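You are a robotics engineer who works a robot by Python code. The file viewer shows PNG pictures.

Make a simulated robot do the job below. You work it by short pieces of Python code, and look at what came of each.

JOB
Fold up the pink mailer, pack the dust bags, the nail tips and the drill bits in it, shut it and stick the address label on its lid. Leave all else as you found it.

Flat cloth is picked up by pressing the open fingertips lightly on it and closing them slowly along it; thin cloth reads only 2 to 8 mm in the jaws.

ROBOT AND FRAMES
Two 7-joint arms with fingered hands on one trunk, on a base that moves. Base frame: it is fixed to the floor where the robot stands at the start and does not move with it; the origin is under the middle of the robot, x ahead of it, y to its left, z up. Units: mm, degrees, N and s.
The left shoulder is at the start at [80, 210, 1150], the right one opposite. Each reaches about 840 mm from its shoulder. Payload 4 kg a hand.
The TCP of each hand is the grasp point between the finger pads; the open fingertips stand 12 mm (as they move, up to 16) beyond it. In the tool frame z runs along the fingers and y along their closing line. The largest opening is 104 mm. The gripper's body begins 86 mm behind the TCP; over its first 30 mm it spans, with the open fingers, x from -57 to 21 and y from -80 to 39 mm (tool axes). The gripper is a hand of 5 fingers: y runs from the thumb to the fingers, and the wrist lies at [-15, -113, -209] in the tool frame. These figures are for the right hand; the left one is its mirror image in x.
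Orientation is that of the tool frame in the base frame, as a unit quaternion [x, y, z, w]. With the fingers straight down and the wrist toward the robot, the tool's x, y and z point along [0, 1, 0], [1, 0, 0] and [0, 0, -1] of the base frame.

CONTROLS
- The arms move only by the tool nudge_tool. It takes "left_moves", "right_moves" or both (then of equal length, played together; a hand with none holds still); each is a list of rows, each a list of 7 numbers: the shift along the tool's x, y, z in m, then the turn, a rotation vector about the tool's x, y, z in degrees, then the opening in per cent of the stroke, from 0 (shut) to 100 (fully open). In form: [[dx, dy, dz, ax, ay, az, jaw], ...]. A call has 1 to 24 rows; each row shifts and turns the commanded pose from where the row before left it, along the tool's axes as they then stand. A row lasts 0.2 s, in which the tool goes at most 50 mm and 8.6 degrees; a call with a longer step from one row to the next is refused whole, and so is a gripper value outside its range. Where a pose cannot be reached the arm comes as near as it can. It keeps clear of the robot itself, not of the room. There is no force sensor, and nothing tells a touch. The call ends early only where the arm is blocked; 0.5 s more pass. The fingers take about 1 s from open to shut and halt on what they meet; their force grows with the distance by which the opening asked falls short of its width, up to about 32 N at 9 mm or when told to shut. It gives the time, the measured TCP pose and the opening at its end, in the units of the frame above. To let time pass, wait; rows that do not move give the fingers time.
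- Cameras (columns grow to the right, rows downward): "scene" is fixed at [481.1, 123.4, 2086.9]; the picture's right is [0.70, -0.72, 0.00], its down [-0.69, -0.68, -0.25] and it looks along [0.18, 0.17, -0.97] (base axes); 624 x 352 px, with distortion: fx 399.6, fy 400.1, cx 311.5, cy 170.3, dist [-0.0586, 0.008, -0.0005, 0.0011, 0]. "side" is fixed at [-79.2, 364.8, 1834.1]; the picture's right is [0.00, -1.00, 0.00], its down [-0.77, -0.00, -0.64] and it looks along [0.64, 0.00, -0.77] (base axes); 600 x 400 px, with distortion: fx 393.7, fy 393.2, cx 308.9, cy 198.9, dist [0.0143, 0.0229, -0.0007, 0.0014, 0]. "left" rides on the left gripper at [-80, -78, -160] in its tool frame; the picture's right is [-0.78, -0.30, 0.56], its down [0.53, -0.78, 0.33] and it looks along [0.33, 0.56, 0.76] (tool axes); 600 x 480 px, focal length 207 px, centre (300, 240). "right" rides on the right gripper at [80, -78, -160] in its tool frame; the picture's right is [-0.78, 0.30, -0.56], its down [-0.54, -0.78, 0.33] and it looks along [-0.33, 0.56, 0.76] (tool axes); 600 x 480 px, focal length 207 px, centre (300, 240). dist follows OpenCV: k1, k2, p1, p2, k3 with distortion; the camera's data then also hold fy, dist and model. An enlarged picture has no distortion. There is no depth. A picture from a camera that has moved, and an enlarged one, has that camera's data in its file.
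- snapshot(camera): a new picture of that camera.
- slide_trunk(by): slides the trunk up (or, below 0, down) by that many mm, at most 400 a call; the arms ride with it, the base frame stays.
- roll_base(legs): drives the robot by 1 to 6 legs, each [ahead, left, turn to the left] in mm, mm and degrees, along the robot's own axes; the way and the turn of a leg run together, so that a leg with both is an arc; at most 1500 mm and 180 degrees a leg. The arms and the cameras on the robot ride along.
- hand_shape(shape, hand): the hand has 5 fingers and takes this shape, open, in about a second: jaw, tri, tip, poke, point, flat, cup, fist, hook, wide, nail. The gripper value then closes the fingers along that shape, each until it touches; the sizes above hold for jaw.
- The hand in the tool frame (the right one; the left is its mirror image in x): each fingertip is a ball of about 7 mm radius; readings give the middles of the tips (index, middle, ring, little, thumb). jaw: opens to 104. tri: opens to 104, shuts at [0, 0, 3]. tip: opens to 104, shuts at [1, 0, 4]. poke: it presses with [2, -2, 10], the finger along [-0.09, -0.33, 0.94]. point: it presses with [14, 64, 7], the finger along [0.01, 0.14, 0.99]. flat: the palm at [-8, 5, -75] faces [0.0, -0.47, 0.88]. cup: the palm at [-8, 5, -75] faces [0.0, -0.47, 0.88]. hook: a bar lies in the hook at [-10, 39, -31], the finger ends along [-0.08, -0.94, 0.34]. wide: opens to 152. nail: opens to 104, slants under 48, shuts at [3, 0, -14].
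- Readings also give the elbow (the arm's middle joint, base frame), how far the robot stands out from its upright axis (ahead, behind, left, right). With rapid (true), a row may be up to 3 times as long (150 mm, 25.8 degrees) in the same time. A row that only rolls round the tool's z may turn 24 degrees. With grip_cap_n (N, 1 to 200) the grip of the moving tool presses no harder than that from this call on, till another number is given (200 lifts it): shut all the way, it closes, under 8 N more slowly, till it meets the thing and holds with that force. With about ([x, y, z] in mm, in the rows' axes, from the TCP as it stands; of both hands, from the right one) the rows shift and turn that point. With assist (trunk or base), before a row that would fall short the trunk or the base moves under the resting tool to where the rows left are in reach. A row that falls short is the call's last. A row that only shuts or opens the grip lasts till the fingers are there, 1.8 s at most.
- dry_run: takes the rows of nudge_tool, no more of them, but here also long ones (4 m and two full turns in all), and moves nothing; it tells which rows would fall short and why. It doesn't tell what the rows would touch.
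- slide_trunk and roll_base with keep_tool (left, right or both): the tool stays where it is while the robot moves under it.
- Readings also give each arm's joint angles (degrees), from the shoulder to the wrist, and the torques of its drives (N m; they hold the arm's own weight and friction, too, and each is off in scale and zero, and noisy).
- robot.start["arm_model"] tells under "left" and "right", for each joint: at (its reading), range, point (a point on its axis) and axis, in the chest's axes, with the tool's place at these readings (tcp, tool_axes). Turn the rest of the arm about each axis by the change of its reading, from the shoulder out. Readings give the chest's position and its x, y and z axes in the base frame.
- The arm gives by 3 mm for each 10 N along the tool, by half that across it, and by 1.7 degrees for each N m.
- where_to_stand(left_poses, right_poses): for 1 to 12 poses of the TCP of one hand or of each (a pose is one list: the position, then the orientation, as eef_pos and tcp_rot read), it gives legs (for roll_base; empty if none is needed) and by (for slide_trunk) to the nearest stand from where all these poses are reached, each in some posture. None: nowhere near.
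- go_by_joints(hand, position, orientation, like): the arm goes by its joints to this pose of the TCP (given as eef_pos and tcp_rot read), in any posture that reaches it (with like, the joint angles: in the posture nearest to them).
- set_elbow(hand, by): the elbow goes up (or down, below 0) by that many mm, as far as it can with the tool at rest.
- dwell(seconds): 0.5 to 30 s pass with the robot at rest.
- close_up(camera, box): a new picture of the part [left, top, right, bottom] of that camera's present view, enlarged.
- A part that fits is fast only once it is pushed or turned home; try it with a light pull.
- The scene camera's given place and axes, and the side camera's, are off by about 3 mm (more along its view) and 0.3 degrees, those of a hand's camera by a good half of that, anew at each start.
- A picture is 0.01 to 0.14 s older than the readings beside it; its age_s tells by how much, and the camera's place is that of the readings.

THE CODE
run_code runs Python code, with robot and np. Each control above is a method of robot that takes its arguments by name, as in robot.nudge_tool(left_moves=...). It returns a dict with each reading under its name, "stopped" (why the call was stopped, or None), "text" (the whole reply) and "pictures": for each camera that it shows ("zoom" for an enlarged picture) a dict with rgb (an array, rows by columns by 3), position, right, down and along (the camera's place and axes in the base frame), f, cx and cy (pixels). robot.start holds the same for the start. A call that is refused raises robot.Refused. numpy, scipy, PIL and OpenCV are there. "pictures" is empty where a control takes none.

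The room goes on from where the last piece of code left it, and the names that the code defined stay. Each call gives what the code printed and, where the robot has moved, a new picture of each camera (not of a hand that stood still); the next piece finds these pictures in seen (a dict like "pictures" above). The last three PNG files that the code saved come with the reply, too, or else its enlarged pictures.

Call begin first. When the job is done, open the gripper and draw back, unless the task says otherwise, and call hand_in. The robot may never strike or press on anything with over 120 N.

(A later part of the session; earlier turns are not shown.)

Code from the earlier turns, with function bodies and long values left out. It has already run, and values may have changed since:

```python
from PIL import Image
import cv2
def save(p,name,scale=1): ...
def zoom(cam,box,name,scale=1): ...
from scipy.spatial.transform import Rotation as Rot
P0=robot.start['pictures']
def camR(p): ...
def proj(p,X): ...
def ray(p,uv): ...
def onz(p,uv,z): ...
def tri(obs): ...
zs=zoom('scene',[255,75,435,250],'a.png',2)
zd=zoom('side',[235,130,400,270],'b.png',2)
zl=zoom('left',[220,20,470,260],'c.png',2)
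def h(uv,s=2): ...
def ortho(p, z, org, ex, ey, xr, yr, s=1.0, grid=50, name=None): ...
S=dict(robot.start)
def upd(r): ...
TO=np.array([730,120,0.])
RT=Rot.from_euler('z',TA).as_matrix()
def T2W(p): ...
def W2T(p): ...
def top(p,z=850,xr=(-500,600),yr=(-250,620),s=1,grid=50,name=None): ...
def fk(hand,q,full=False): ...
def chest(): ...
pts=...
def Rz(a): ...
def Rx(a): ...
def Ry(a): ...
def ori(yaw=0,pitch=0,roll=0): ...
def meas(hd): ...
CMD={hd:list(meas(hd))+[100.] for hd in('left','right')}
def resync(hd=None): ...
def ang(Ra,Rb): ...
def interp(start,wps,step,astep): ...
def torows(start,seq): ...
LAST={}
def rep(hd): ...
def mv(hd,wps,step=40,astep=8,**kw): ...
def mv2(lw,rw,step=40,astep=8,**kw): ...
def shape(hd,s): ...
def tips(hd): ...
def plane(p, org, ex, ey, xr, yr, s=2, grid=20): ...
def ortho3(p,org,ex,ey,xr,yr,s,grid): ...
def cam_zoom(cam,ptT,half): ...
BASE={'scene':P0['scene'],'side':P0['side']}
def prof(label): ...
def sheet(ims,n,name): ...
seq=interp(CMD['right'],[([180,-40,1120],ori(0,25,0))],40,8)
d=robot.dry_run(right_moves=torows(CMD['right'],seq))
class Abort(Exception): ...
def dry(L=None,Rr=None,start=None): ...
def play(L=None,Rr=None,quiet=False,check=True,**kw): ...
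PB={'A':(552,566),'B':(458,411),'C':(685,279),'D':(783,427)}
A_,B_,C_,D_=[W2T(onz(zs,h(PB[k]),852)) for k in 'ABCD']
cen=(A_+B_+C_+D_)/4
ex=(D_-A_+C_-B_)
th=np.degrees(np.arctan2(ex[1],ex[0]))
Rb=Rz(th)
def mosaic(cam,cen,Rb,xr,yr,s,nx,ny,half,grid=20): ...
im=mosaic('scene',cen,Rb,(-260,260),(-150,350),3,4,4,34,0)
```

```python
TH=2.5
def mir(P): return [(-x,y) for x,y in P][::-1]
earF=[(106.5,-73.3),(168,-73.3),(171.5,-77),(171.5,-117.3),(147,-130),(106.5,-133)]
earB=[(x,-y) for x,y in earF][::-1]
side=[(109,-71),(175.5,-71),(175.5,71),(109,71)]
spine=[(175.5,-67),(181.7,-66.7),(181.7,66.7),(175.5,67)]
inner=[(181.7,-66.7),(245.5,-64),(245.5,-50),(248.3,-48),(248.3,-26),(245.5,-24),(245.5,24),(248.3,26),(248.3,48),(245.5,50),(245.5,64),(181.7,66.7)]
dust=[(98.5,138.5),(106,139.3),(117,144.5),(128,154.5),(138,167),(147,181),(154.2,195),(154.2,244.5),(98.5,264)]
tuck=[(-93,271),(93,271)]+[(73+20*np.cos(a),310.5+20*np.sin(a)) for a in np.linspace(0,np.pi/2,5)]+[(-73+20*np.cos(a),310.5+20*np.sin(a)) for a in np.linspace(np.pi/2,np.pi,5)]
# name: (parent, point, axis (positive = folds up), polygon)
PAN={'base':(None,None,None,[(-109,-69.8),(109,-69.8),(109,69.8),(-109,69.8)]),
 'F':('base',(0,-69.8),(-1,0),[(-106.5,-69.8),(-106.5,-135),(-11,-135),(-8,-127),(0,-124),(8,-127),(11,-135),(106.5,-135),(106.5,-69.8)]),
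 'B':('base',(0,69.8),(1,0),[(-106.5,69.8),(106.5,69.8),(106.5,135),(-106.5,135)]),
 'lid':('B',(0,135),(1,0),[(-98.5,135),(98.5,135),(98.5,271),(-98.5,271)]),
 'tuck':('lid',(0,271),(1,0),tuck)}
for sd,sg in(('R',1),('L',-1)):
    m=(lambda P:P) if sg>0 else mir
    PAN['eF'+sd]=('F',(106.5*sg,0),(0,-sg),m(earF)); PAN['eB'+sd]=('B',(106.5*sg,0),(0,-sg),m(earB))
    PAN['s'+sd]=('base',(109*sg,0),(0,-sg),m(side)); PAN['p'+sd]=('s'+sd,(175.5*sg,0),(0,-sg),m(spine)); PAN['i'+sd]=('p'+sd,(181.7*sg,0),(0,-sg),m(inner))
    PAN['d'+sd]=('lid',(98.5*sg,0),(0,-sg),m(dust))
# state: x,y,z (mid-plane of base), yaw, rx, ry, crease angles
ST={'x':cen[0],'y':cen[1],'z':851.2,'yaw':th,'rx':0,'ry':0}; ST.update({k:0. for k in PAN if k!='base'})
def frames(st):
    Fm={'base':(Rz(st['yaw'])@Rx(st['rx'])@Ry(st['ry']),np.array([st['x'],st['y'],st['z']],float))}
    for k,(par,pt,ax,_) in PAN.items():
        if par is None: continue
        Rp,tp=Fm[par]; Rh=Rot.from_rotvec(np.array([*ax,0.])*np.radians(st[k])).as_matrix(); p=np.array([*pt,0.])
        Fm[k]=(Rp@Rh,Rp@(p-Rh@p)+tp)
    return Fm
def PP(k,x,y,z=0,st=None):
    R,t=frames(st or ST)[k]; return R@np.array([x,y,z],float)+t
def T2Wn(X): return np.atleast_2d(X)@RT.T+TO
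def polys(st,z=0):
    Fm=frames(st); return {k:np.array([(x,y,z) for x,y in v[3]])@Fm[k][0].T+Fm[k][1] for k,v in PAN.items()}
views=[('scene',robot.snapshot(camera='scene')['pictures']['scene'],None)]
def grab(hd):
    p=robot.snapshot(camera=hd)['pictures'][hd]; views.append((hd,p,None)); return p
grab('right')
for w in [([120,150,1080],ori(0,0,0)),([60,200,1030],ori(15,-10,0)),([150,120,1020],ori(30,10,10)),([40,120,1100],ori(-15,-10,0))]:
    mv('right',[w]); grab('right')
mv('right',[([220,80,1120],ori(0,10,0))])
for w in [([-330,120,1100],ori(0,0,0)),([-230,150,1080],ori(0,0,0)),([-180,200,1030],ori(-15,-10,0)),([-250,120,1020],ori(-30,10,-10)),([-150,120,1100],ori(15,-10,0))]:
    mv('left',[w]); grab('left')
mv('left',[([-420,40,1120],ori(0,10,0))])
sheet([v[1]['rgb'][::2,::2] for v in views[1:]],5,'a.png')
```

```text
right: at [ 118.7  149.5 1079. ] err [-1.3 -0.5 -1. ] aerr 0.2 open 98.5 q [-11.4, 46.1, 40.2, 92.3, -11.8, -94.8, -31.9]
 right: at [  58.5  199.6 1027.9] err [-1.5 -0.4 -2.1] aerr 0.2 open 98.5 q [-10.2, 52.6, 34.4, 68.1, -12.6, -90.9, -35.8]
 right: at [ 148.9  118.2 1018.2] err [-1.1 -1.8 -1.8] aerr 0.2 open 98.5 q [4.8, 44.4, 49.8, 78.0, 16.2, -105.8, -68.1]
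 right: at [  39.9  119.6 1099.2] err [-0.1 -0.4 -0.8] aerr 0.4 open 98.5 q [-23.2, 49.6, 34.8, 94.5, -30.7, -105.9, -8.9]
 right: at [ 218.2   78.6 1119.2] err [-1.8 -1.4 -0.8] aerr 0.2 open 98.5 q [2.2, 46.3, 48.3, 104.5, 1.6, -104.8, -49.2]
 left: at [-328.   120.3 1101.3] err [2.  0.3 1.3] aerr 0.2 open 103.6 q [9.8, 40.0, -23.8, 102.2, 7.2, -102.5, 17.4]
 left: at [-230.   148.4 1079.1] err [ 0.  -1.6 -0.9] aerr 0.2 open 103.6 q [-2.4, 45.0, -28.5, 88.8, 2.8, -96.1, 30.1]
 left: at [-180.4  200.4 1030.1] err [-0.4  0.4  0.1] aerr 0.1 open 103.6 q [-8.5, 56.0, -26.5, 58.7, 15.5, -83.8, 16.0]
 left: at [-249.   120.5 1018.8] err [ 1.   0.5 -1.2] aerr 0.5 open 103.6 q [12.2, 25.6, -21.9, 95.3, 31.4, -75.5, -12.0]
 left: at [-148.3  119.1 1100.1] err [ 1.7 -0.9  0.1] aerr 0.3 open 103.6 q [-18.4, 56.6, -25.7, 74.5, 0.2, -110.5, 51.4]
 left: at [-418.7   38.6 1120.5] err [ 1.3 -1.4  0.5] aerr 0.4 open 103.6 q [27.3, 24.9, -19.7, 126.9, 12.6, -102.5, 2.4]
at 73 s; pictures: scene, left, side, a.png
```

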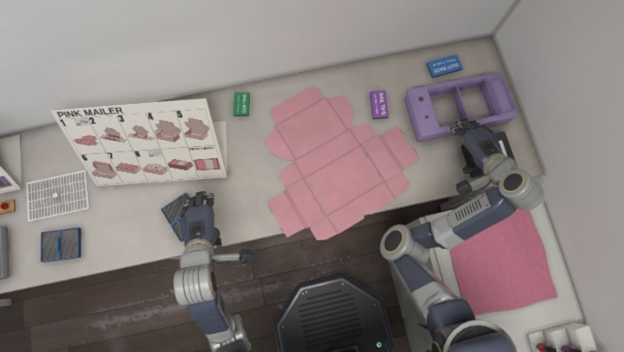

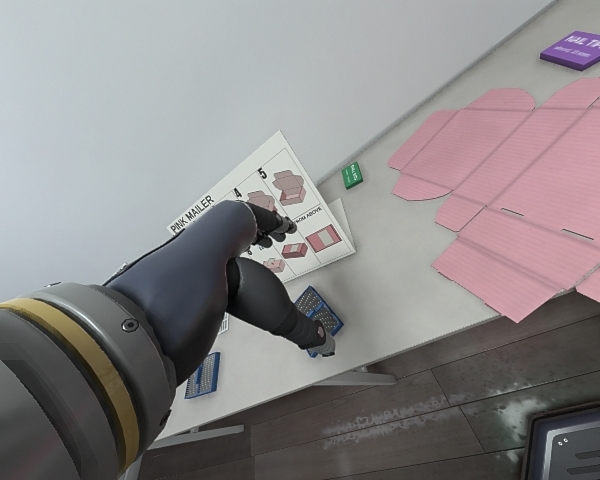

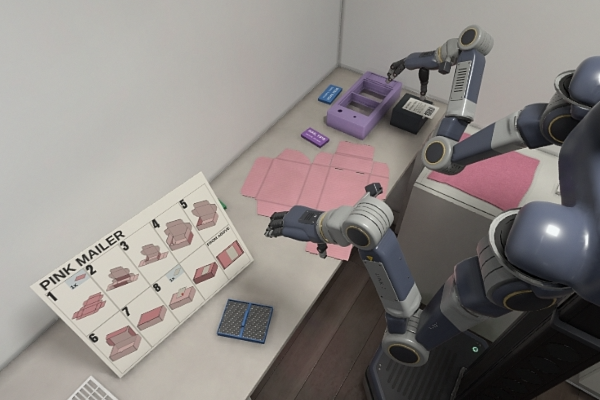

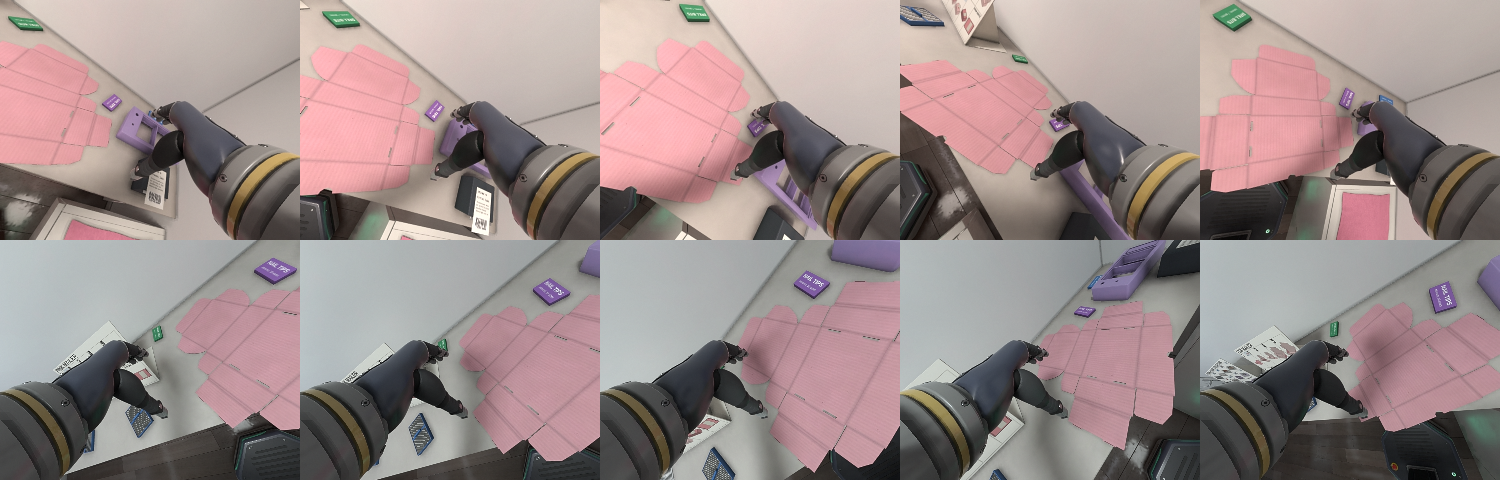

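```python
from scipy.optimize import least_squares
from scipy.ndimage import map_coordinates, gaussian_filter
def pink(p):
    a=p['rgb'].astype(np.float32); return gaussian_filter(a[...,0]-a[...,1],0.7)
# outline samples of flat blank
mask=np.zeros((1200,1200),np.uint8)
for k,v in PAN.items(): cv2.fillPoly(mask,[np.round((np.array(v[3])*2+[600,400])).astype(np.int32)],1)
SM=[];SN=[]
for k,v in PAN.items():
    Pq=np.array(v[3])
    for a,b in zip(Pq,np.roll(Pq,-1,0)):
        L=np.linalg.norm(b-a)
        if L<9: continue
        t=(b-a)/L; n=np.array([t[1],-t[0]])
        for s_ in np.arange(4,L-3,7):
            q=a+t*s_
            for sg in(1,-1):
                ok=all(mask[tuple(np.round((q+sg*n*d)*2+[600,400]).astype(int)[::-1])]==0 for d in(2,5,9,14))
                if ok: SM.append(q);SN.append(sg*n)
SM=np.array(SM);SN=np.array(SN);print(len(SM))
CAL={k:np.zeros(6) for k in('scene','side','left','right')}
def corr(p,c):
    q=dict(p); M=camR(p); M2=Rot.from_rotvec(np.radians(c[3:])).as_matrix()@M
    q['position']=np.array(p['position'])+M.T@c[:3]; q['right'],q['down'],q['along']=M2; return q
V=[('scene',zs),('side',zd),('left',P0['left']),('left',zl),('right',P0['right']),('side',P0['side'])]+[(a,b) for a,b,_ in views]
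PK=[pink(p) for _,p in V]
def unpack(x):
    cal={k:x[5+6*i:11+6*i] for i,k in enumerate(CAL)}; return x[:5],cal,x[29:].reshape(-1,6)
def outl(b,d=0):
    return T2Wn(np.c_[(SM+d*SN)*b[4],np.zeros(len(SM))]@Rz(b[3]).T+b[:3])
x=np.r_[cen,th,1,np.zeros(24),np.zeros(6*len(V))]
for it,rng in enumerate((12,8,5,3,3)):
    b,cal,pv=unpack(x); obs=[]
    for i,(k,p) in enumerate(V):
        q=corr(p,cal[k]+pv[i]); uv=proj(q,outl(b)); uv2=proj(q,outl(b,1.))
        tt=T2Wn(np.c_[(SM+SN[:,::-1]*[1,-1])*b[4],np.zeros(len(SM))]@Rz(b[3]).T+b[:3]); t=proj(q,tt)-uv; t/=np.linalg.norm(t,axis=1)[:,None]
        n=t[:,::-1]*[1,-1]; n*=np.sign(((uv2-uv)*n).sum(1))[:,None]; sc=((uv2-uv)*n).sum(1)
        R_=np.maximum(rng*sc,3)[:,None]*np.linspace(-1,1,41)[None]
        g=uv[:,None]+R_[...,None]*n[:,None]; H,Wd=PK[i].shape
        val=map_coordinates(PK[i],[g[...,1],g[...,0]],order=1)
        lum=map_coordinates(p['rgb'].mean(2),[g[:,-1,1],g[:,-1,0]],order=1)
        ins=(g[...,0].min(1)>2)&(g[...,0].max(1)<Wd-3)&(g[...,1].min(1)>2)&(g[...,1].max(1)<H-3)
        hi=val[:,:3].mean(1);lo=val[:,-3:].mean(1); ok=ins&(hi>38)&(hi-lo>25)&(lum>110)
        fr=np.clip((val-lo[:,None])/(hi-lo+1e-6)[:,None],0,1).mean(1)
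        off=(fr*2-1)*R_[:,-1]*41/40
        obs.append((ok,uv+off[:,None]*n,n,sc))
    def res(x):
        b,cal,pv=unpack(x); out=[]; X=outl(b)
        for i,(k,p) in enumerate(V):
            ok,tg,n,sc=obs[i]; out.append((((proj(corr(p,cal[k]+pv[i]),X[ok])-tg[ok])*n[ok]).sum(1)/np.maximum(sc[ok],0.6))/1.5)
            out.append(pv[i]/(np.array([.7]*3+[.12]*3) if k in('left','right') else .01))
        for k in cal: out.append(cal[k]/(np.array([2,2,4,.3,.3,.3]) if k in('scene','side') else np.array([1.2,1.2,2,.17,.17,.17])))
        out.append([(b[4]-1)/0.005]); return np.concatenate(out)
    r=least_squares(res,x,loss='soft_l1',max_nfev=8); x=r.x; print(it,np.round(x[:5],3).tolist(),np.sqrt(np.mean(r.fun**2)),[int(o[0].sum()) for o in obs])
b,cal,pv=unpack(x)
for k in cal: CAL[k]=cal[k].copy(); print(k,np.round(cal[k],2).tolist())
print(np.round(pv,2).tolist())
```

```text
219
0 [-47.765, 120.069, 852.256, 18.285, 1.005] 1.225529876223267 [175, 152, 52, 68, 40, 113, 172, 88, 109, 94, 78, 146, 77, 52, 85, 76, 66]
1 [-50.384, 121.328, 857.71, 18.05, 0.995] 0.3754599206613356 [178, 161, 140, 153, 62, 130, 172, 130, 149, 142, 168, 154, 129, 87, 118, 147, 134]
2 [-50.426, 121.286, 857.707, 18.088, 0.996] 0.273745059049332 [179, 162, 143, 153, 61, 155, 174, 132, 151, 144, 172, 153, 128, 82, 99, 137, 127]
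3 [-53.544, 120.101, 863.453, 18.185, 0.989] 0.17927450718587706 [180, 164, 143, 155, 62, 156, 174, 132, 151, 143, 173, 152, 128, 82, 95, 128, 127]
4 [-53.783, 119.963, 863.741, 18.185, 0.989] 0.18196557882524536 [180, 165, 144, 154, 62, 156, 174, 132, 151, 143, 173, 153, 128, 83, 96, 133, 126]
scene [-0.88, -0.34, 1.94, -0.03, 0.13, -0.11]
side [0.2, -0.66, 2.35, -0.07, -0.28, -0.2]
left [1.65, 0.7, -0.33, 0.19, -0.27, -0.05]
right [1.84, 0.04, -0.73, 0.06, 0.11, -0.02]
[[-0.0, -0.0, 0.0, -0.01, 0.01, 0.0], [-0.0, -0.0, 0.0, -0.01, 0.01, 0.0], [0.23, 0.24, -0.21, -0.01, -0.05, -0.02], [0.15, -0.02, -0.2, -0.02, 0.0, -0.02], [-0.11, -0.04, -0.0, 0.02, 0.02, 0.02], [0.0, 0.0, -0.0, 0.01, -0.01, -0.0], [0.0, 0.0, -0.0, 0.01, -0.01, -0.0], [0.1, -0.16, 0.21, -0.04, -0.01, 0.01], [-0.04, 0.28, 0.15, 0.06, 0.0, 0.03], [-0.23, 0.57, 0.73, 0.17, 0.04, 0.08], [0.17, -0.2, -0.75, -0.06, 0.05, -0.06], [0.56, -0.33, -0.54, -0.06, -0.06, -0.12], [-0.07, 0.31, 0.03, 0.11, -0.01, -0.03], [-0.14, -0.33, 0.18, -0.01, 0.02, 0.06], [-0.07, 0.44, -0.11, 0.19, -0.03, -0.1], [-0.22, -0.03, -0.2, -0.06, 0.04, 0.02], [0.61, -0.37, 0.6, -0.02, -0.04, 0.06]]
at 73 s; pictures: none, as the robot has not moved
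```

```python
xs_=np.r_[1,1,1,.1,.001,np.tile([1,1,1,.1,.1,.1],4+len(V))]
def res(x):
    b,cal,pv=unpack(x); out=[]; X=outl(b)
    for i,(k,p) in enumerate(V):
        ok,tg,n,sc=obs[i]; out.append((((proj(corr(p,cal[k]+pv[i]),X[ok])-tg[ok])*n[ok]).sum(1)/np.maximum(sc[ok],0.6))/1.5)
        out.append(pv[i]/(np.array([.7]*3+[.12]*3) if k in('left','right') else .01))
    for k in cal: out.append(cal[k]/(np.array([2,2,4,.3,.3,.3]) if k in('scene','side') else np.array([1.2,1.2,2,.17,.17,.17])))
    out.append([(b[4]-1)/0.02]); return np.concatenate(out)
r=least_squares(res,x,loss='soft_l1',max_nfev=30,x_scale=xs_); x=r.x; print(np.round(x[:5],4).tolist(),np.sqrt(np.mean(r.fun**2)),r.status)
print(np.sqrt(np.diag(np.linalg.inv(r.jac.T@r.jac)))[:5].round(3).tolist())
b,cal,pv=unpack(x)
for k in cal: CAL[k]=cal[k].copy(); print(k,np.round(cal[k],2).tolist())
SC=b[4]
```

```text
[-53.9222, 119.9307, 863.9026, 18.1828, 0.9885] 0.1768049236801797 2
[0.792, 0.681, 1.287, 0.095, 0.002]
scene [-0.88, -0.35, 2.56, -0.02, 0.13, -0.11]
side [0.2, -0.68, 2.96, -0.07, -0.28, -0.2]
left [1.63, 0.68, -0.25, 0.19, -0.27, -0.05]
right [1.66, -0.06, -0.7, 0.06, 0.11, -0.02]
at 73 s; pictures: none, as the robot has not moved
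```

```python
for k,(par,pt,ax,Pq) in list(PAN.items()):
    PAN[k]=(par,None if pt is None else (pt[0]*SC,pt[1]*SC),ax,[(a*SC,c*SC) for a,c in Pq])
print({k:np.round(v[1],1).tolist() for k,v in PAN.items() if v[1]})
ST.update(x=b[0],y=b[1],z=b[2]-TH/2,yaw=b[3])
def snap(cam): return corr(robot.snapshot(camera=cam)['pictures'][cam],CAL[cam])
def look(cam,pt=None,halfmm=200):
    base=BASE[cam] if cam in BASE else robot.snapshot(camera=cam)['pictures'][cam]
    if pt is None: return snap(cam)
    X=T2W(pt); uv=proj(base,X)[0]; H,Wd=base['rgb'].shape[:2]
    dep=(X-base['position'])@np.array(base['along']); hy=min(H/2,max(H/12,halfmm*base['f']/dep)); hx=hy*Wd/H
    cx=np.clip(uv[0],hx,Wd-hx); cy=np.clip(uv[1],hy,H-hy)
    return corr(robot.close_up(camera=cam,box=[int(round(v)) for v in(cx-hx,cy-hy,cx+hx,cy+hy)])['pictures']['zoom'],CAL[cam])
def pj(p,X): return proj(p,T2Wn(X))
def draw(p,st=None,s=1.6,pts=None,col=(0,255,0),alpha=0.55):
    im=cv2.resize(p['rgb'].astype(np.uint8),None,fx=s,fy=s,interpolation=cv2.INTER_CUBIC); ov=im.copy()
    if st is not None:
        for k,Pq in polys(st).items():
            if ((T2Wn(Pq)-p['position'])@np.array(p['along'])).min()<10: continue
            cv2.polylines(ov,[np.round(((pj(p,Pq)+.5)*s-.5)*8).astype(np.int32)],True,col,1,cv2.LINE_AA,3)
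    if pts is not None:
        for uv in pj(p,pts): cv2.circle(ov,tuple(np.round((uv+.5)*s-.5).astype(int).tolist()),3,(255,255,0),1)
    return cv2.addWeighted(im,1-alpha,ov,alpha,0)
def out(im,name): Image.fromarray(im).save(name)
def rayT(p,uv,s=1):
    o,d=ray(p,h(uv,s)); return W2T(o),RT.T@d
def onzT(p,uv,z,s=1): return W2T(onz(p,h(uv,s),z))
def triT(obs,s=1):
    X,e=tri([(p,h(uv,s)) for p,uv in obs]); return W2T(X),e
# touch test with right hand, jaw half open
mv('right',[([-20,120,1000],ori(18,0,0),60),([-40,125,885],ori(18,0,0),60)])
for z in (881,878,876,874,872,870):
    mv('right',[([-40,125,z],)],quiet=True); t=tips('right'); print(z,meas('right')[0],t[:,2],S['right_joint torques'])
mv('right',[([-40,125,890],)])
```

```text
{'F': [0.0, -69.0], 'B': [0.0, 69.0], 'lid': [0.0, 133.5], 'tuck': [0.0, 267.9], 'eFR': [105.3, 0.0], 'eBR': [105.3, 0.0], 'sR': [107.8, 0.0], 'pR': [173.5, 0.0], 'iR': [179.6, 0.0], 'dR': [97.4, 0.0], 'eFL': [-105.3, 0.0], 'eBL': [-105.3, 0.0], 'sL': [-107.8, 0.0], 'pL': [-173.5, 0.0], 'iL': [-179.6, 0.0], 'dL': [-97.4, 0.0]}
 right: at [-39.2 123.8 884.1] err [ 0.8 -1.2 -0.9] aerr 0.4 open 63.3 q [-35.8, 20.9, 44.7, 83.0, 2.6, -65.1, -29.2]
881 [-39.  123.9 880.4] [876.2 876.6 880.1 892.1 877.4] [-0.28, 7.0, -1.46, 7.43, 0.47, 0.72, -0.08]
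878 [-40.2 123.2 877.4] [873.2 873.6 877.1 889.1 874.4] [0.24, 6.66, -1.64, 7.36, 0.47, 0.7, -0.03]
876 [-39.8 123.3 875. ] [870.8 871.3 874.7 886.7 872. ] [0.27, 7.48, -1.49, 6.53, 0.29, 0.67, -0.07]
874 [-39.9 123.5 874.7] [870.6 871.2 874.6 886.6 871.6] [0.13, 5.59, -1.14, 5.78, 0.18, 0.43, -0.11]
872 [-40.  123.8 874.5] [870.6 871.2 874.6 886.6 871.2] [-0.09, 5.19, -1.4, 4.03, 0.14, 0.1, -0.02]
870 [-41.5 125.  874.4] [870.5 871.1 874.5 886.5 871.1] [-0.3, 3.57, -1.23, 2.7, -0.18, -0.5, -0.09]
 right: at [-41.4 123.  889.4] err [-1.4 -2.  -0.6] aerr 0.3 open 63.8 q [-35.8, 20.8, 44.1, 84.0, 2.4, -66.0, -28.6]
at 79 s; pictures: scene, right, side
```

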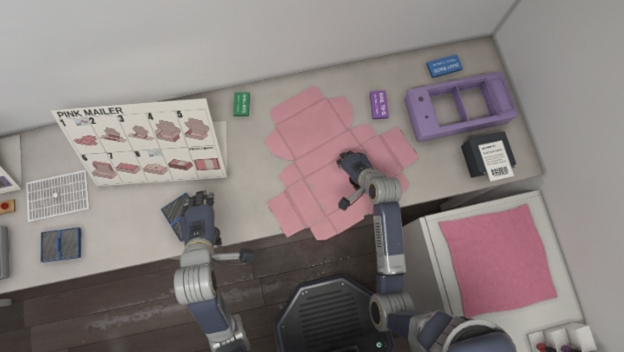

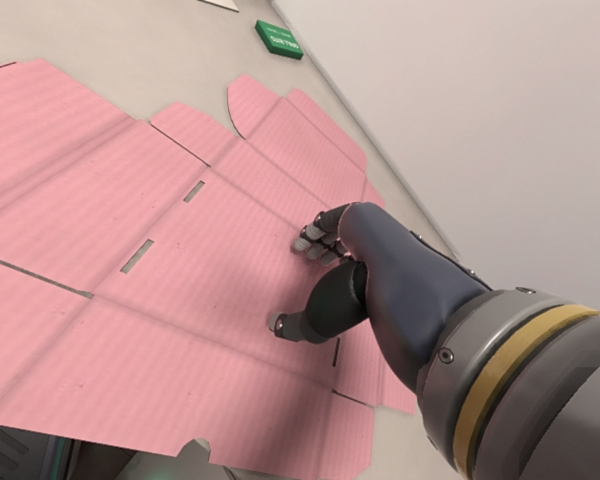

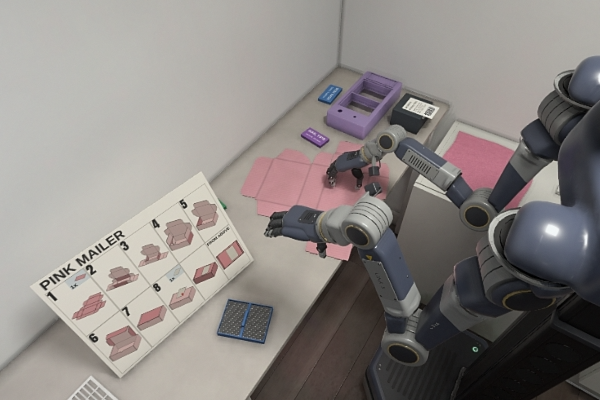

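```python
ZT=861.3; ZB=863.8; ZP=874.0   # table, blank top, TCP height for a light press
CMD['right'][0]=CMD['right'][0]+np.array([-0.4,-1.2,-0.7])
PS0=corr(P0['scene'],CAL['scene'])
for u in(-700,-350,130,300):
    zc=look('scene',[u,0,ZT],90); im=plane(zc,[u,0,ZT],[1,0,0],[0,1,0],(-30,30),(-30,30),4,0).astype(float).mean((1,2)); g=np.diff(im); i=np.argsort(g)[:4]; print(u,30-i/4,g[i])
out(top(PS0,ZT,(-600,650),(-150,560),1,50),'a.png')
def B2T(x,y,z,st=None):
    st=st or ST; return np.array([st['x'],st['y'],0])+Rz(st['yaw'])@np.array([x,y,0.])+[0,0,z]
g=B2T(10,15,ZP)
mv('right',[(g+[0,0,12],ori(ST['yaw']),80),(g,)],step=6)
tgt=dict(ST,x=-140,y=42,yaw=0)
mv('right',[(B2T(10,15,ZP,tgt),ori(0))],step=10,astep=2)
ST.update(tgt)
out(draw(look('scene',B2T(0,80,ZB),270),ST),'b.png')
```

```text
-700 [-1.5 -1.2  1.   0.8] [-14.6 -14.4 -13.2 -12. ]
-350 [-0.2  0.  -2.5 -0.5] [-12.8 -11.4 -10.4 -10.3]
130 [-4.2 -4.5 -4.  -4.8] [-21.6 -20.3 -15.5 -12.7]
300 [-5.  -4.8 -5.2 -4.5] [-16.4 -13.5 -13.   -6.8]
 right: at [-49.6 138.1 874.9] err [-0.5  0.8  0.9] aerr 0.3 open 85.2 q [-34.7, 22.9, 43.4, 78.5, 1.4, -62.1, -28.9]
 right: at [-130.4   58.6  876. ] err [-0.4  1.6  2. ] aerr 0.3 open 85.5 q [-62.3, 9.9, 41.0, 90.8, -20.9, -63.8, 23.8]
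at 83 s; pictures: scene, right, side, a.png, b.png
```

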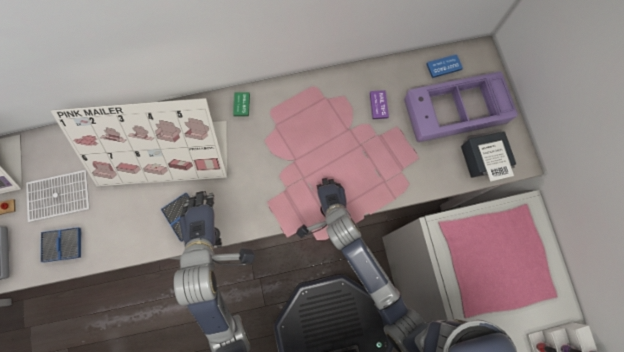

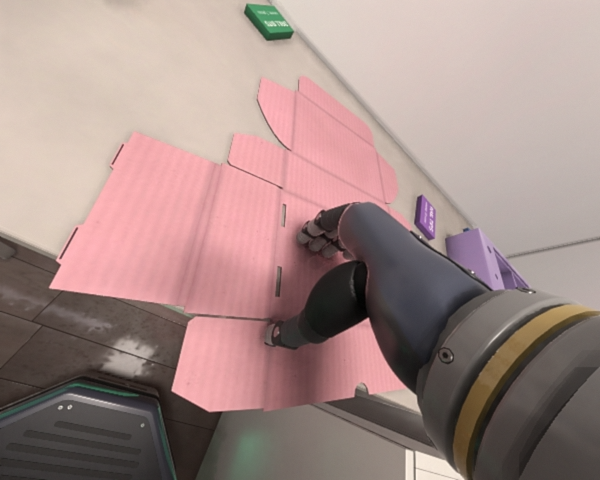

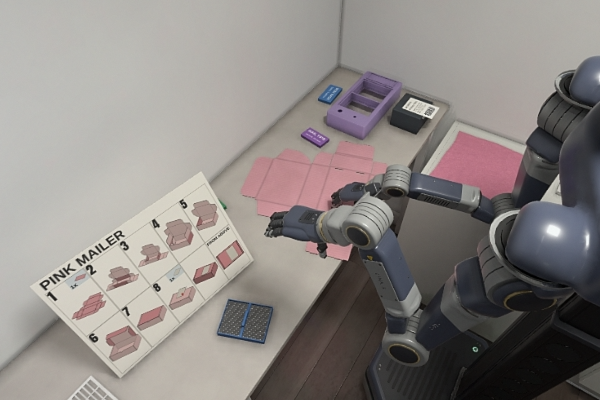

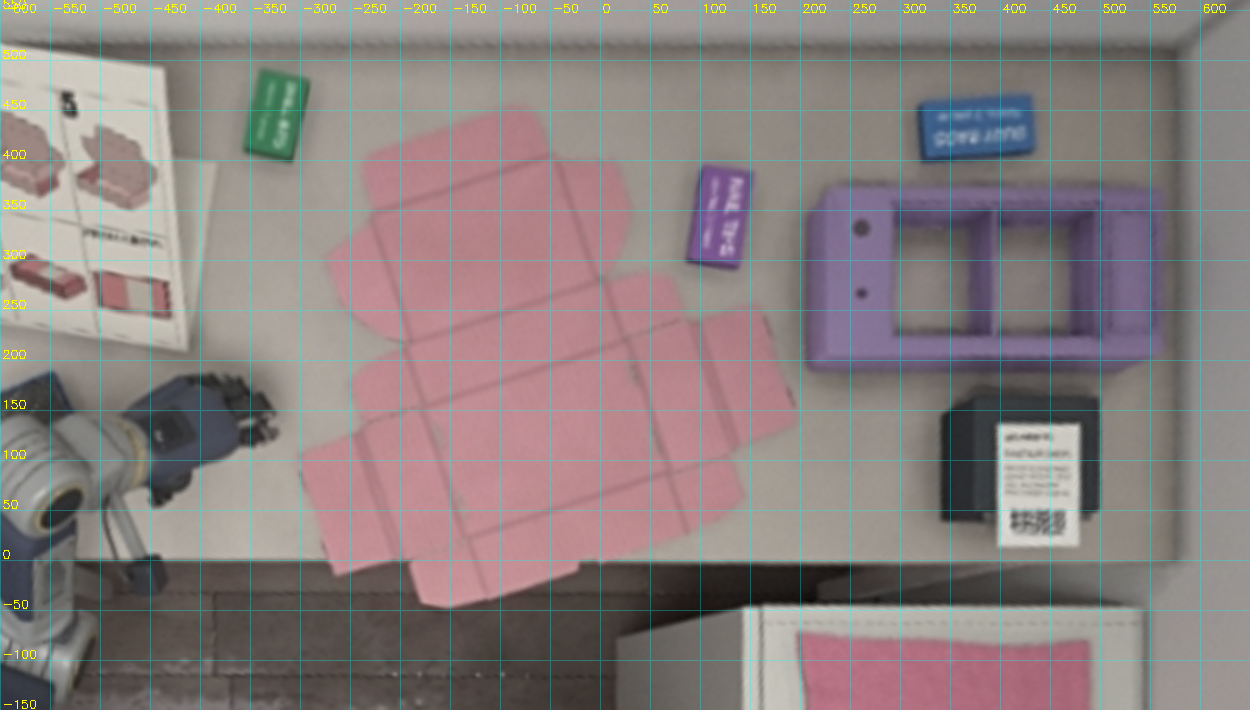

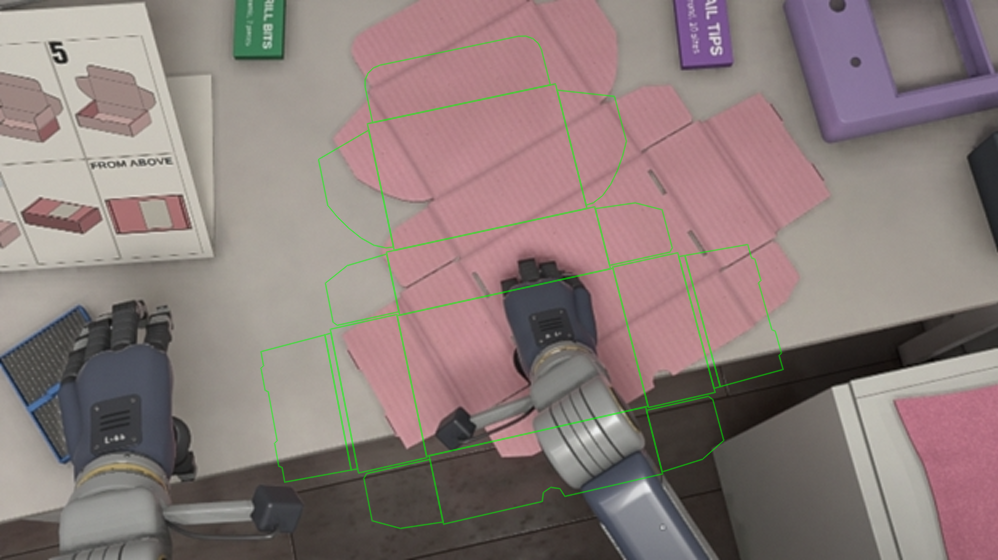

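```python
print(S['right_joint torques'],tips('right')[:,2])
ST.update(x=b[0],y=b[1],yaw=b[3])
g=B2T(0,15,ZP)
mv('right',[(CMD['right'][0]+[0,0,15],),(g+[0,0,15],ori(ST['yaw']),80)],step=20); print(S['right_joint torques'])
mv('right',[(g-[0,0,3],)],step=6); print(S['right_joint torques'],tips('right')[:,2])
mv('right',[(g+[-15,-15,-3],)],step=4); print(S['right_joint torques'],tips('right')[:,2])
out(draw(look('scene',B2T(0,80,ZB),270),ST),'b.png')
```

```text
[-0.38, 4.14, -1.19, 6.15, 0.09, 0.28, -0.03] [872.2 871.5 875.9 890.7 873. ]
 right: at [-58.8 134.4 888.1] err [-0.2  0.3 -0.9] aerr 0.2 open 85.1 q [-38.2, 23.7, 45.8, 81.1, -0.6, -64.5, -27.8]
[0.0, 7.49, -1.78, 7.18, 0.5, 0.75, -0.02]
 right: at [-59.2 135.2 873.7] err [-0.6  1.   2.7] aerr 0.8 open 84.5 q [-38.1, 22.6, 45.7, 79.0, 0.6, -60.9, -28.0]
[-0.56, 4.41, -0.69, 4.32, 0.08, -0.08, -0.12] [870.4 870.2 874.  888.8 870.2]
 right: at [-72.7 121.5 873.8] err [0.9 2.3 2.8] aerr 0.9 open 85.3 q [-42.0, 19.7, 45.2, 82.0, 0.1, -60.5, -23.5]
[-0.42, 4.3, -1.73, 3.4, 0.17, -0.77, -0.12] [870.5 871.2 874.2 889.1 870.3]
at 88 s; pictures: scene, right, side, b.png
```

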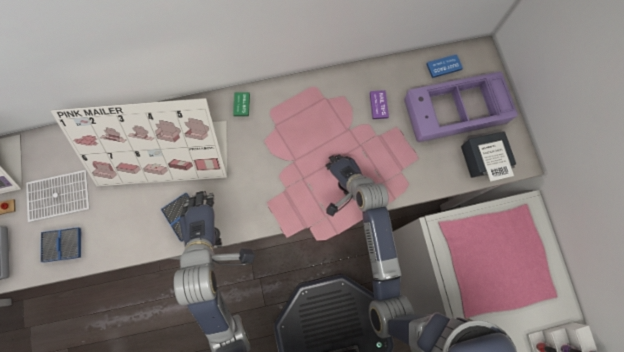

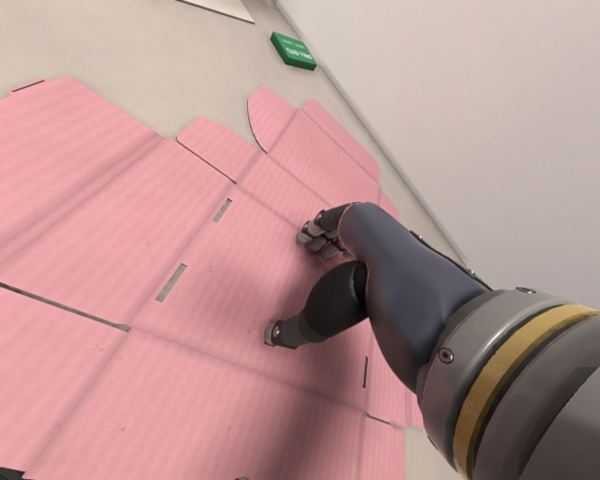

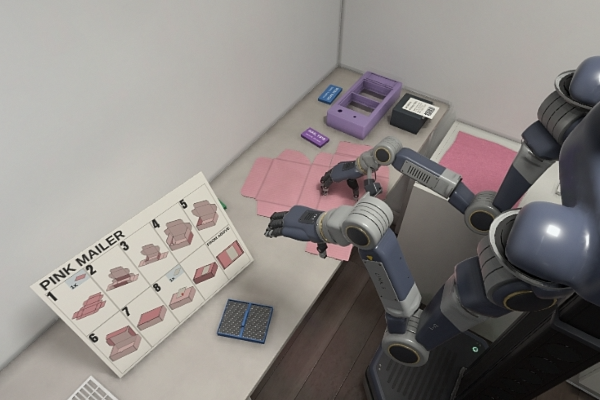

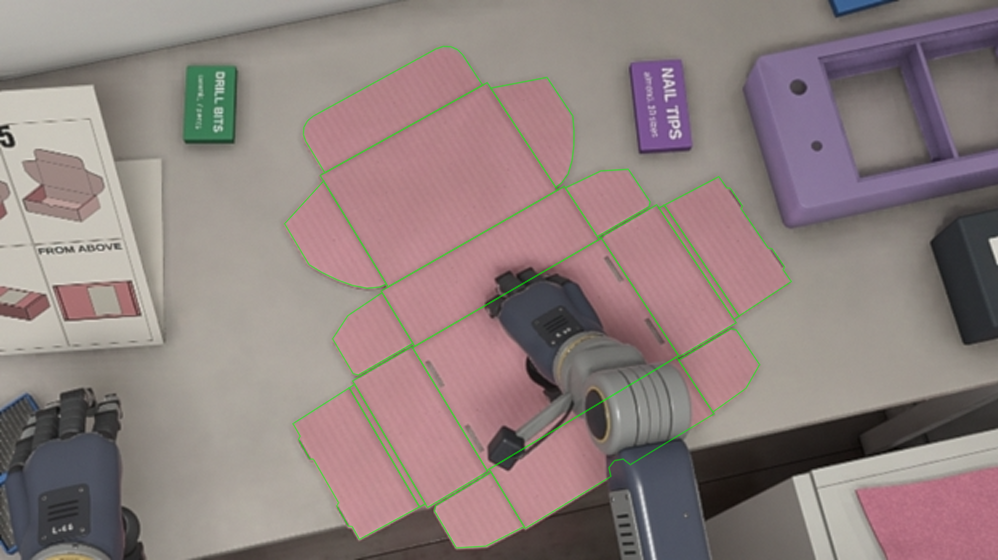

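```python
def at(p,R,off): return np.array(p,float)-R@np.array(off,float)
def tq(hd): return S[hd+'_joint torques']
mv('right',[(CMD['right'][0]+[0,0,60],)],step=20)
shape('right','point'); TIPP={'right':np.array(S['right_fingertips'][0])}
R=ori(ST['yaw'],30); g=B2T(0,60,ZB+7)
mv('right',[(at(g+[0,0,30],R,TIPP['right']),R),(at(g+[0,0,6],R,TIPP['right']),R)],step=20); print(tq('right'),tips('right')[:,2])
mv('right',[(at(g-[0,0,3],R,TIPP['right']),)],step=4); print(tq('right'),tips('right')[:,2])
mv('right',[(at(g+[-10,-20,-3],R,TIPP['right']),)],step=4); print(tq('right'),tips('right')[:,2],S['right_fingertips'])
out(draw(look('scene',B2T(0,80,ZB),270),ST),'b.png')
```

```text
right: at [-74.3 118.5 929.4] err [-0.7 -0.6 -1.6] aerr 0.2 open 84.6 q [-40.8, 23.2, 43.5, 89.6, -2.4, -72.0, -22.9]
right point [[13.7, 62.6, -0.7], [-9.1, -8.2, -52.5], [-25.5, -9.9, -57.8], [-37.2, -9.7, -60.4], [17.4, 34.2, -27.2]]
 right: at [-44.8 129.7 844.2] err [-2.  -0.3 -0.7] aerr 0.3 open 0.0 q [-41.8, 0.4, 43.8, 76.4, 59.6, -20.9, -66.0]
[-0.44, 2.91, -0.46, 7.81, 0.37, 0.48, 0.02] [875.5 890.8 893.6 897.6 883.1]
 right: at [-45.2 129.6 840.4] err [-2.3 -0.4  4.5] aerr 0.5 open 0.0 q [-41.4, 0.7, 43.8, 75.0, 63.4, -20.6, -70.1]
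[0.4, 1.35, 0.13, 4.35, -0.29, 0.11, -0.23] [872.1 886.7 889.4 893.3 883.1]
 right: at [-52.1 113.5 841.8] err [0.8 3.5 5.9] aerr 1.0 open 0.0 q [-43.6, -3.9, 40.1, 78.4, 60.8, -15.9, -62.2]
[-1.29, -2.69, -1.71, 0.49, -0.66, -1.67, -0.36] [873.7 888.  890.6 894.4 882.7] [[14.4, 63.0, 0.2], [-8.7, -7.1, -57.9], [-25.0, -10.1, -62.8], [-37.0, -9.7, -67.2], [16.7, 32.3, -28.3]]
at 96 s; pictures: scene, right, side, b.png
```

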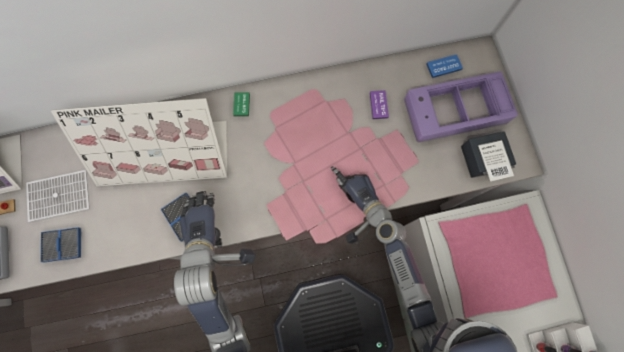

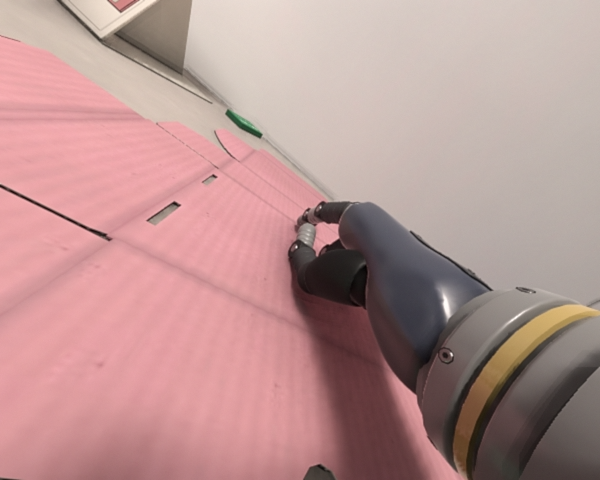

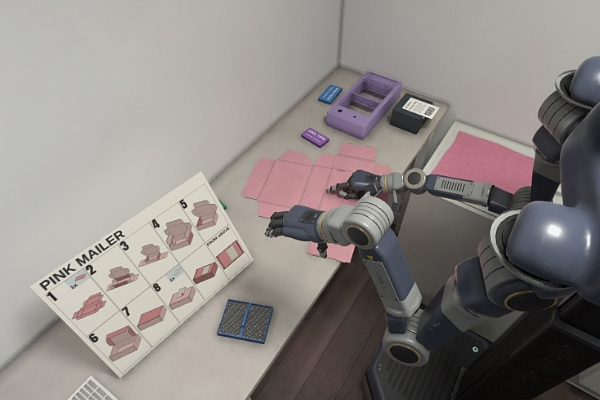

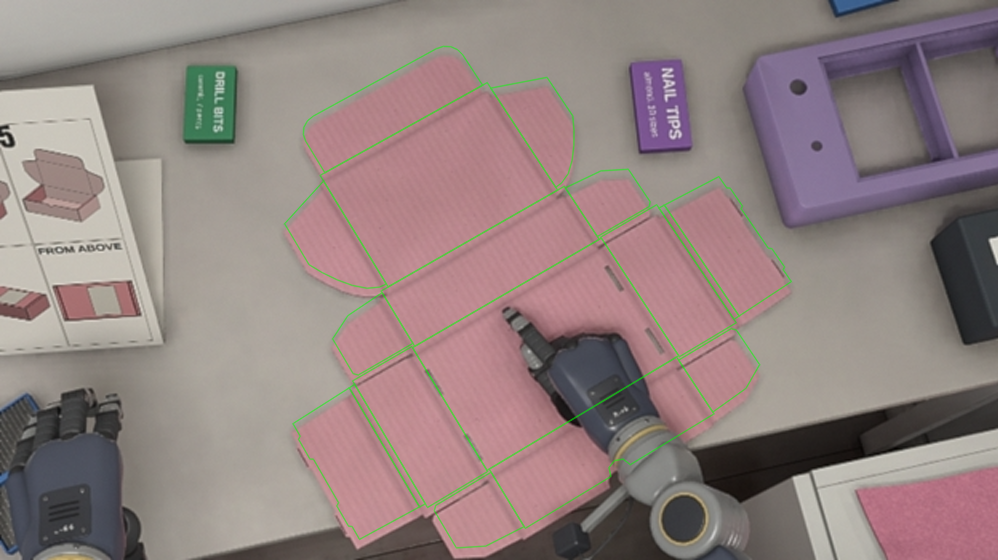

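```python
mv('right',[(CMD['right'][0]+[0,0,80],)],step=20)
def fitflat(ps,st):
    st=dict(st); 
    for rng in(14,8,4,3):
        obs=[]
        def ol(v,d=0,T=False):
            q=SM*SC+d*(SN[:,::-1]*[1,-1] if T else SN)
            return np.c_[q,np.zeros(len(SM))]@Rz(v[2]).T+[v[0],v[1],ZB]
        v=np.array([st['x'],st['y'],st['yaw']])
        for p in ps:
            pk=pink(p); uv=pj(p,ol(v)); t=pj(p,ol(v,1,True))-uv; t/=np.linalg.norm(t,axis=1)[:,None]; n=t[:,::-1]*[1,-1]
            sc=((pj(p,ol(v,1))-uv)*n).sum(1); n*=np.sign(sc)[:,None]; sc=abs(sc)
            R_=np.maximum(rng*sc,3)[:,None]*np.linspace(-1,1,41)[None]; g=uv[:,None]+R_[...,None]*n[:,None]
            val=map_coordinates(pk,[g[...,1],g[...,0]],order=1); lum=map_coordinates(p['rgb'].mean(2),[g[:,-1,1],g[:,-1,0]],order=1)
            hi=val[:,:3].mean(1);lo=val[:,-3:].mean(1); ok=(hi>38)&(hi-lo>25)&(lum>110)
            fr=np.clip((val-lo[:,None])/(hi-lo+1e-6)[:,None],0,1).mean(1); obs.append((p,ok,uv+((fr*2-1)*R_[:,-1])[:,None]*n,n,sc))
        r=least_squares(lambda v:np.concatenate([((pj(p,ol(v))-tg)*n).sum(1)[ok]/sc[ok] for p,ok,tg,n,sc in obs]),v,loss='soft_l1')
        st.update(x=r.x[0],y=r.x[1],yaw=r.x[2])
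    print('flat fit',r.x,len(r.fun),np.median(abs(r.fun)).round(2)); return st
ST=fitflat([look('scene',B2T(0,80,ZB),270)],ST)
shape('right','tip')
R=ori(ST['yaw']); g=B2T(0,30,ZB+7+3)
mv('right',[(g+[0,0,40],R),(g+[0,0,8],)],step=20); print(tq('right'),tips('right')[:,2])
mv('right',[(g-[0,0,2],)],step=4); print(tq('right'),tips('right')[:,2])
mv('right',[(g+[-8,-12,-2],)],step=3); print(tq('right'),tips('right')[:,2],S['right_fingertips'])
zc=look('scene',B2T(0,80,ZB),270); ST=fitflat([zc],ST); out(draw(zc,ST),'b.png')
```

```text
right: at [-54.1 110.1 913.1] err [-1.3  0.1 -2.8] aerr 0.3 open 0.0 q [-38.6, -5.4, 34.9, 93.9, 33.0, -26.2, -32.7]
flat fit [-57.5 108.4  17.8] 167 0.14
right tip [[1.3, 58.8, 2.4], [-8.6, -3.7, -47.3], [-24.5, -8.3, -57.1], [-37.2, -9.1, -64.0], [0.8, -57.2, 3.1]]
 right: at [-65.9 137.3 880.1] err [ 0.7  0.4 -1.7] aerr 0.3 open 104.0 q [-34.4, 22.3, 38.5, 79.2, 0.2, -62.3, -23.5]
[0.31, 7.3, -1.32, 7.25, 0.43, 0.76, -0.04] [877.3 927.6 935.7 941.7 877.5]
 right: at [-68.4 137.5 871.1] err [-1.7  0.6 -0.7] aerr 0.3 open 102.7 q [-34.4, 21.7, 38.5, 77.9, 0.6, -60.4, -23.6]
[0.47, 6.78, -0.89, 6.3, 0.09, 0.42, -0.14] [868.  918.6 926.7 932.7 868.4]
 right: at [-74.2 124.9 871.8] err [ 0.5 -0.1  0. ] aerr 0.3 open 97.4 q [-36.6, 19.4, 38.0, 80.4, 0.5, -60.7, -20.9]
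[0.07, 7.66, -1.3, 6.23, 0.43, 0.42, -0.07] [869.3 919.3 927.5 933.5 870.8] [[2.0, 59.3, 2.4], [-8.4, -4.0, -47.5], [-25.1, -7.7, -55.6], [-35.7, -8.4, -61.6], [-0.1, -58.7, 1.1]]
flat fit [-62.  101.7  17.8] 168 0.13
at 103 s; pictures: scene, right, side, b.png
```

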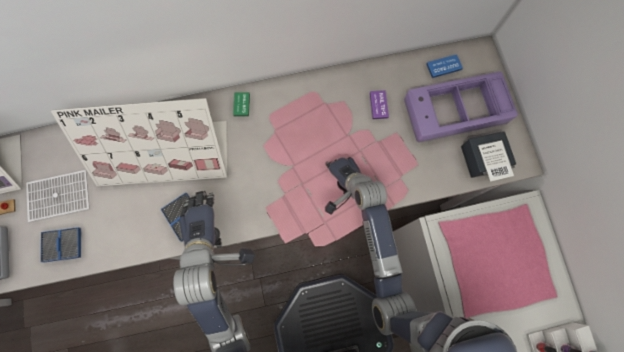

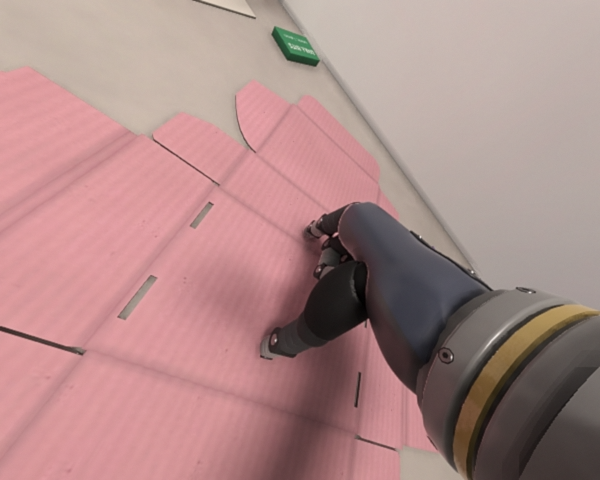

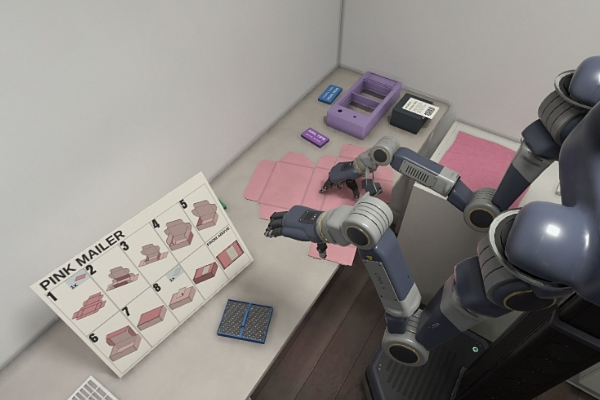

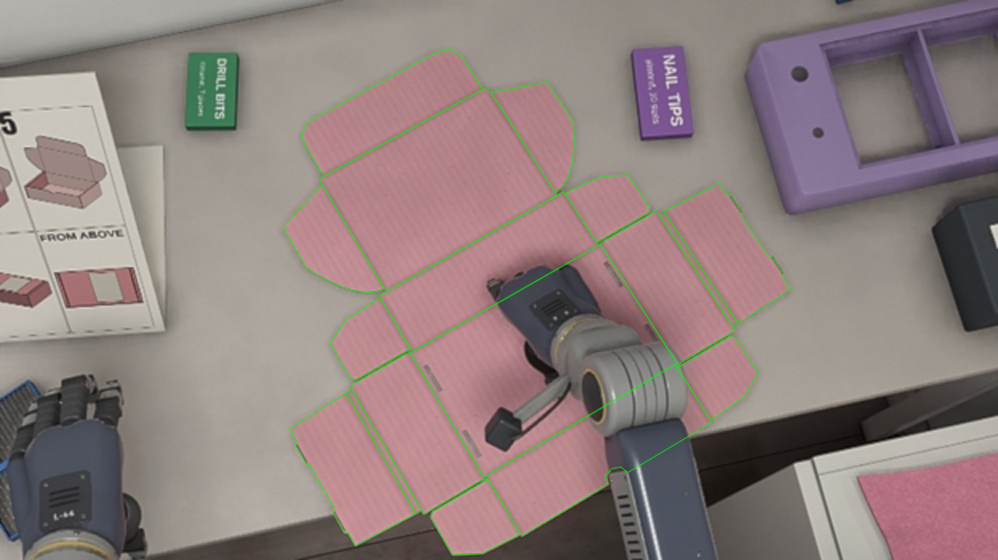

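```python
def dragto(hd,tgt,frac=1.,dz=0,step=8,astep=1.5):
    global ST
    p,R,_=CMD[hd]; da=(tgt['yaw']-ST['yaw'])*frac; c0=np.array([ST['x'],ST['y'],0.]); c1=c0+(np.array([tgt['x'],tgt['y'],0.])-c0)*frac
    n=max(2,int(abs(da)/6)+1)
    mv(hd,[(c0+(c1-c0)*t+Rz(da*t)@(p-c0)+[0,0,dz],Rz(da*t)@R) for t in np.linspace(0,1,n+1)[1:]],step=step,astep=astep)
    ST.update(x=c1[0],y=c1[1],yaw=ST['yaw']+da); print('expected',c1[:2],ST['yaw'],tq(hd),S[hd+'_fingertips'])
tgt=dict(x=-140,y=42,yaw=0)
dragto('right',tgt,0.4,dz=-1.5)
zc=look('scene',B2T(0,80,ZB),270); out(draw(zc,ST),'a.png'); ST=fitflat([zc],ST); out(draw(zc,ST),'b.png')
```

```text
right: at [-103.5  103.4  870.4] err [-0.6  1.   0.1] aerr 0.4 open 93.0 q [-44.8, 15.5, 36.6, 84.4, -8.1, -59.8, -2.5]
expected [-93.2  77.8] 10.65093417072158 [-0.17, 5.5, -1.38, 5.28, 0.26, 0.18, -0.02] [[-0.5, 57.7, 1.8], [-8.4, -4.0, -47.5], [-25.1, -7.7, -55.6], [-35.7, -8.4, -61.6], [0.9, -54.9, 1.5]]
flat fit [-65.5  99.1  17.6] 166 0.13
at 107 s; pictures: scene, right, side, a.png, b.png
```

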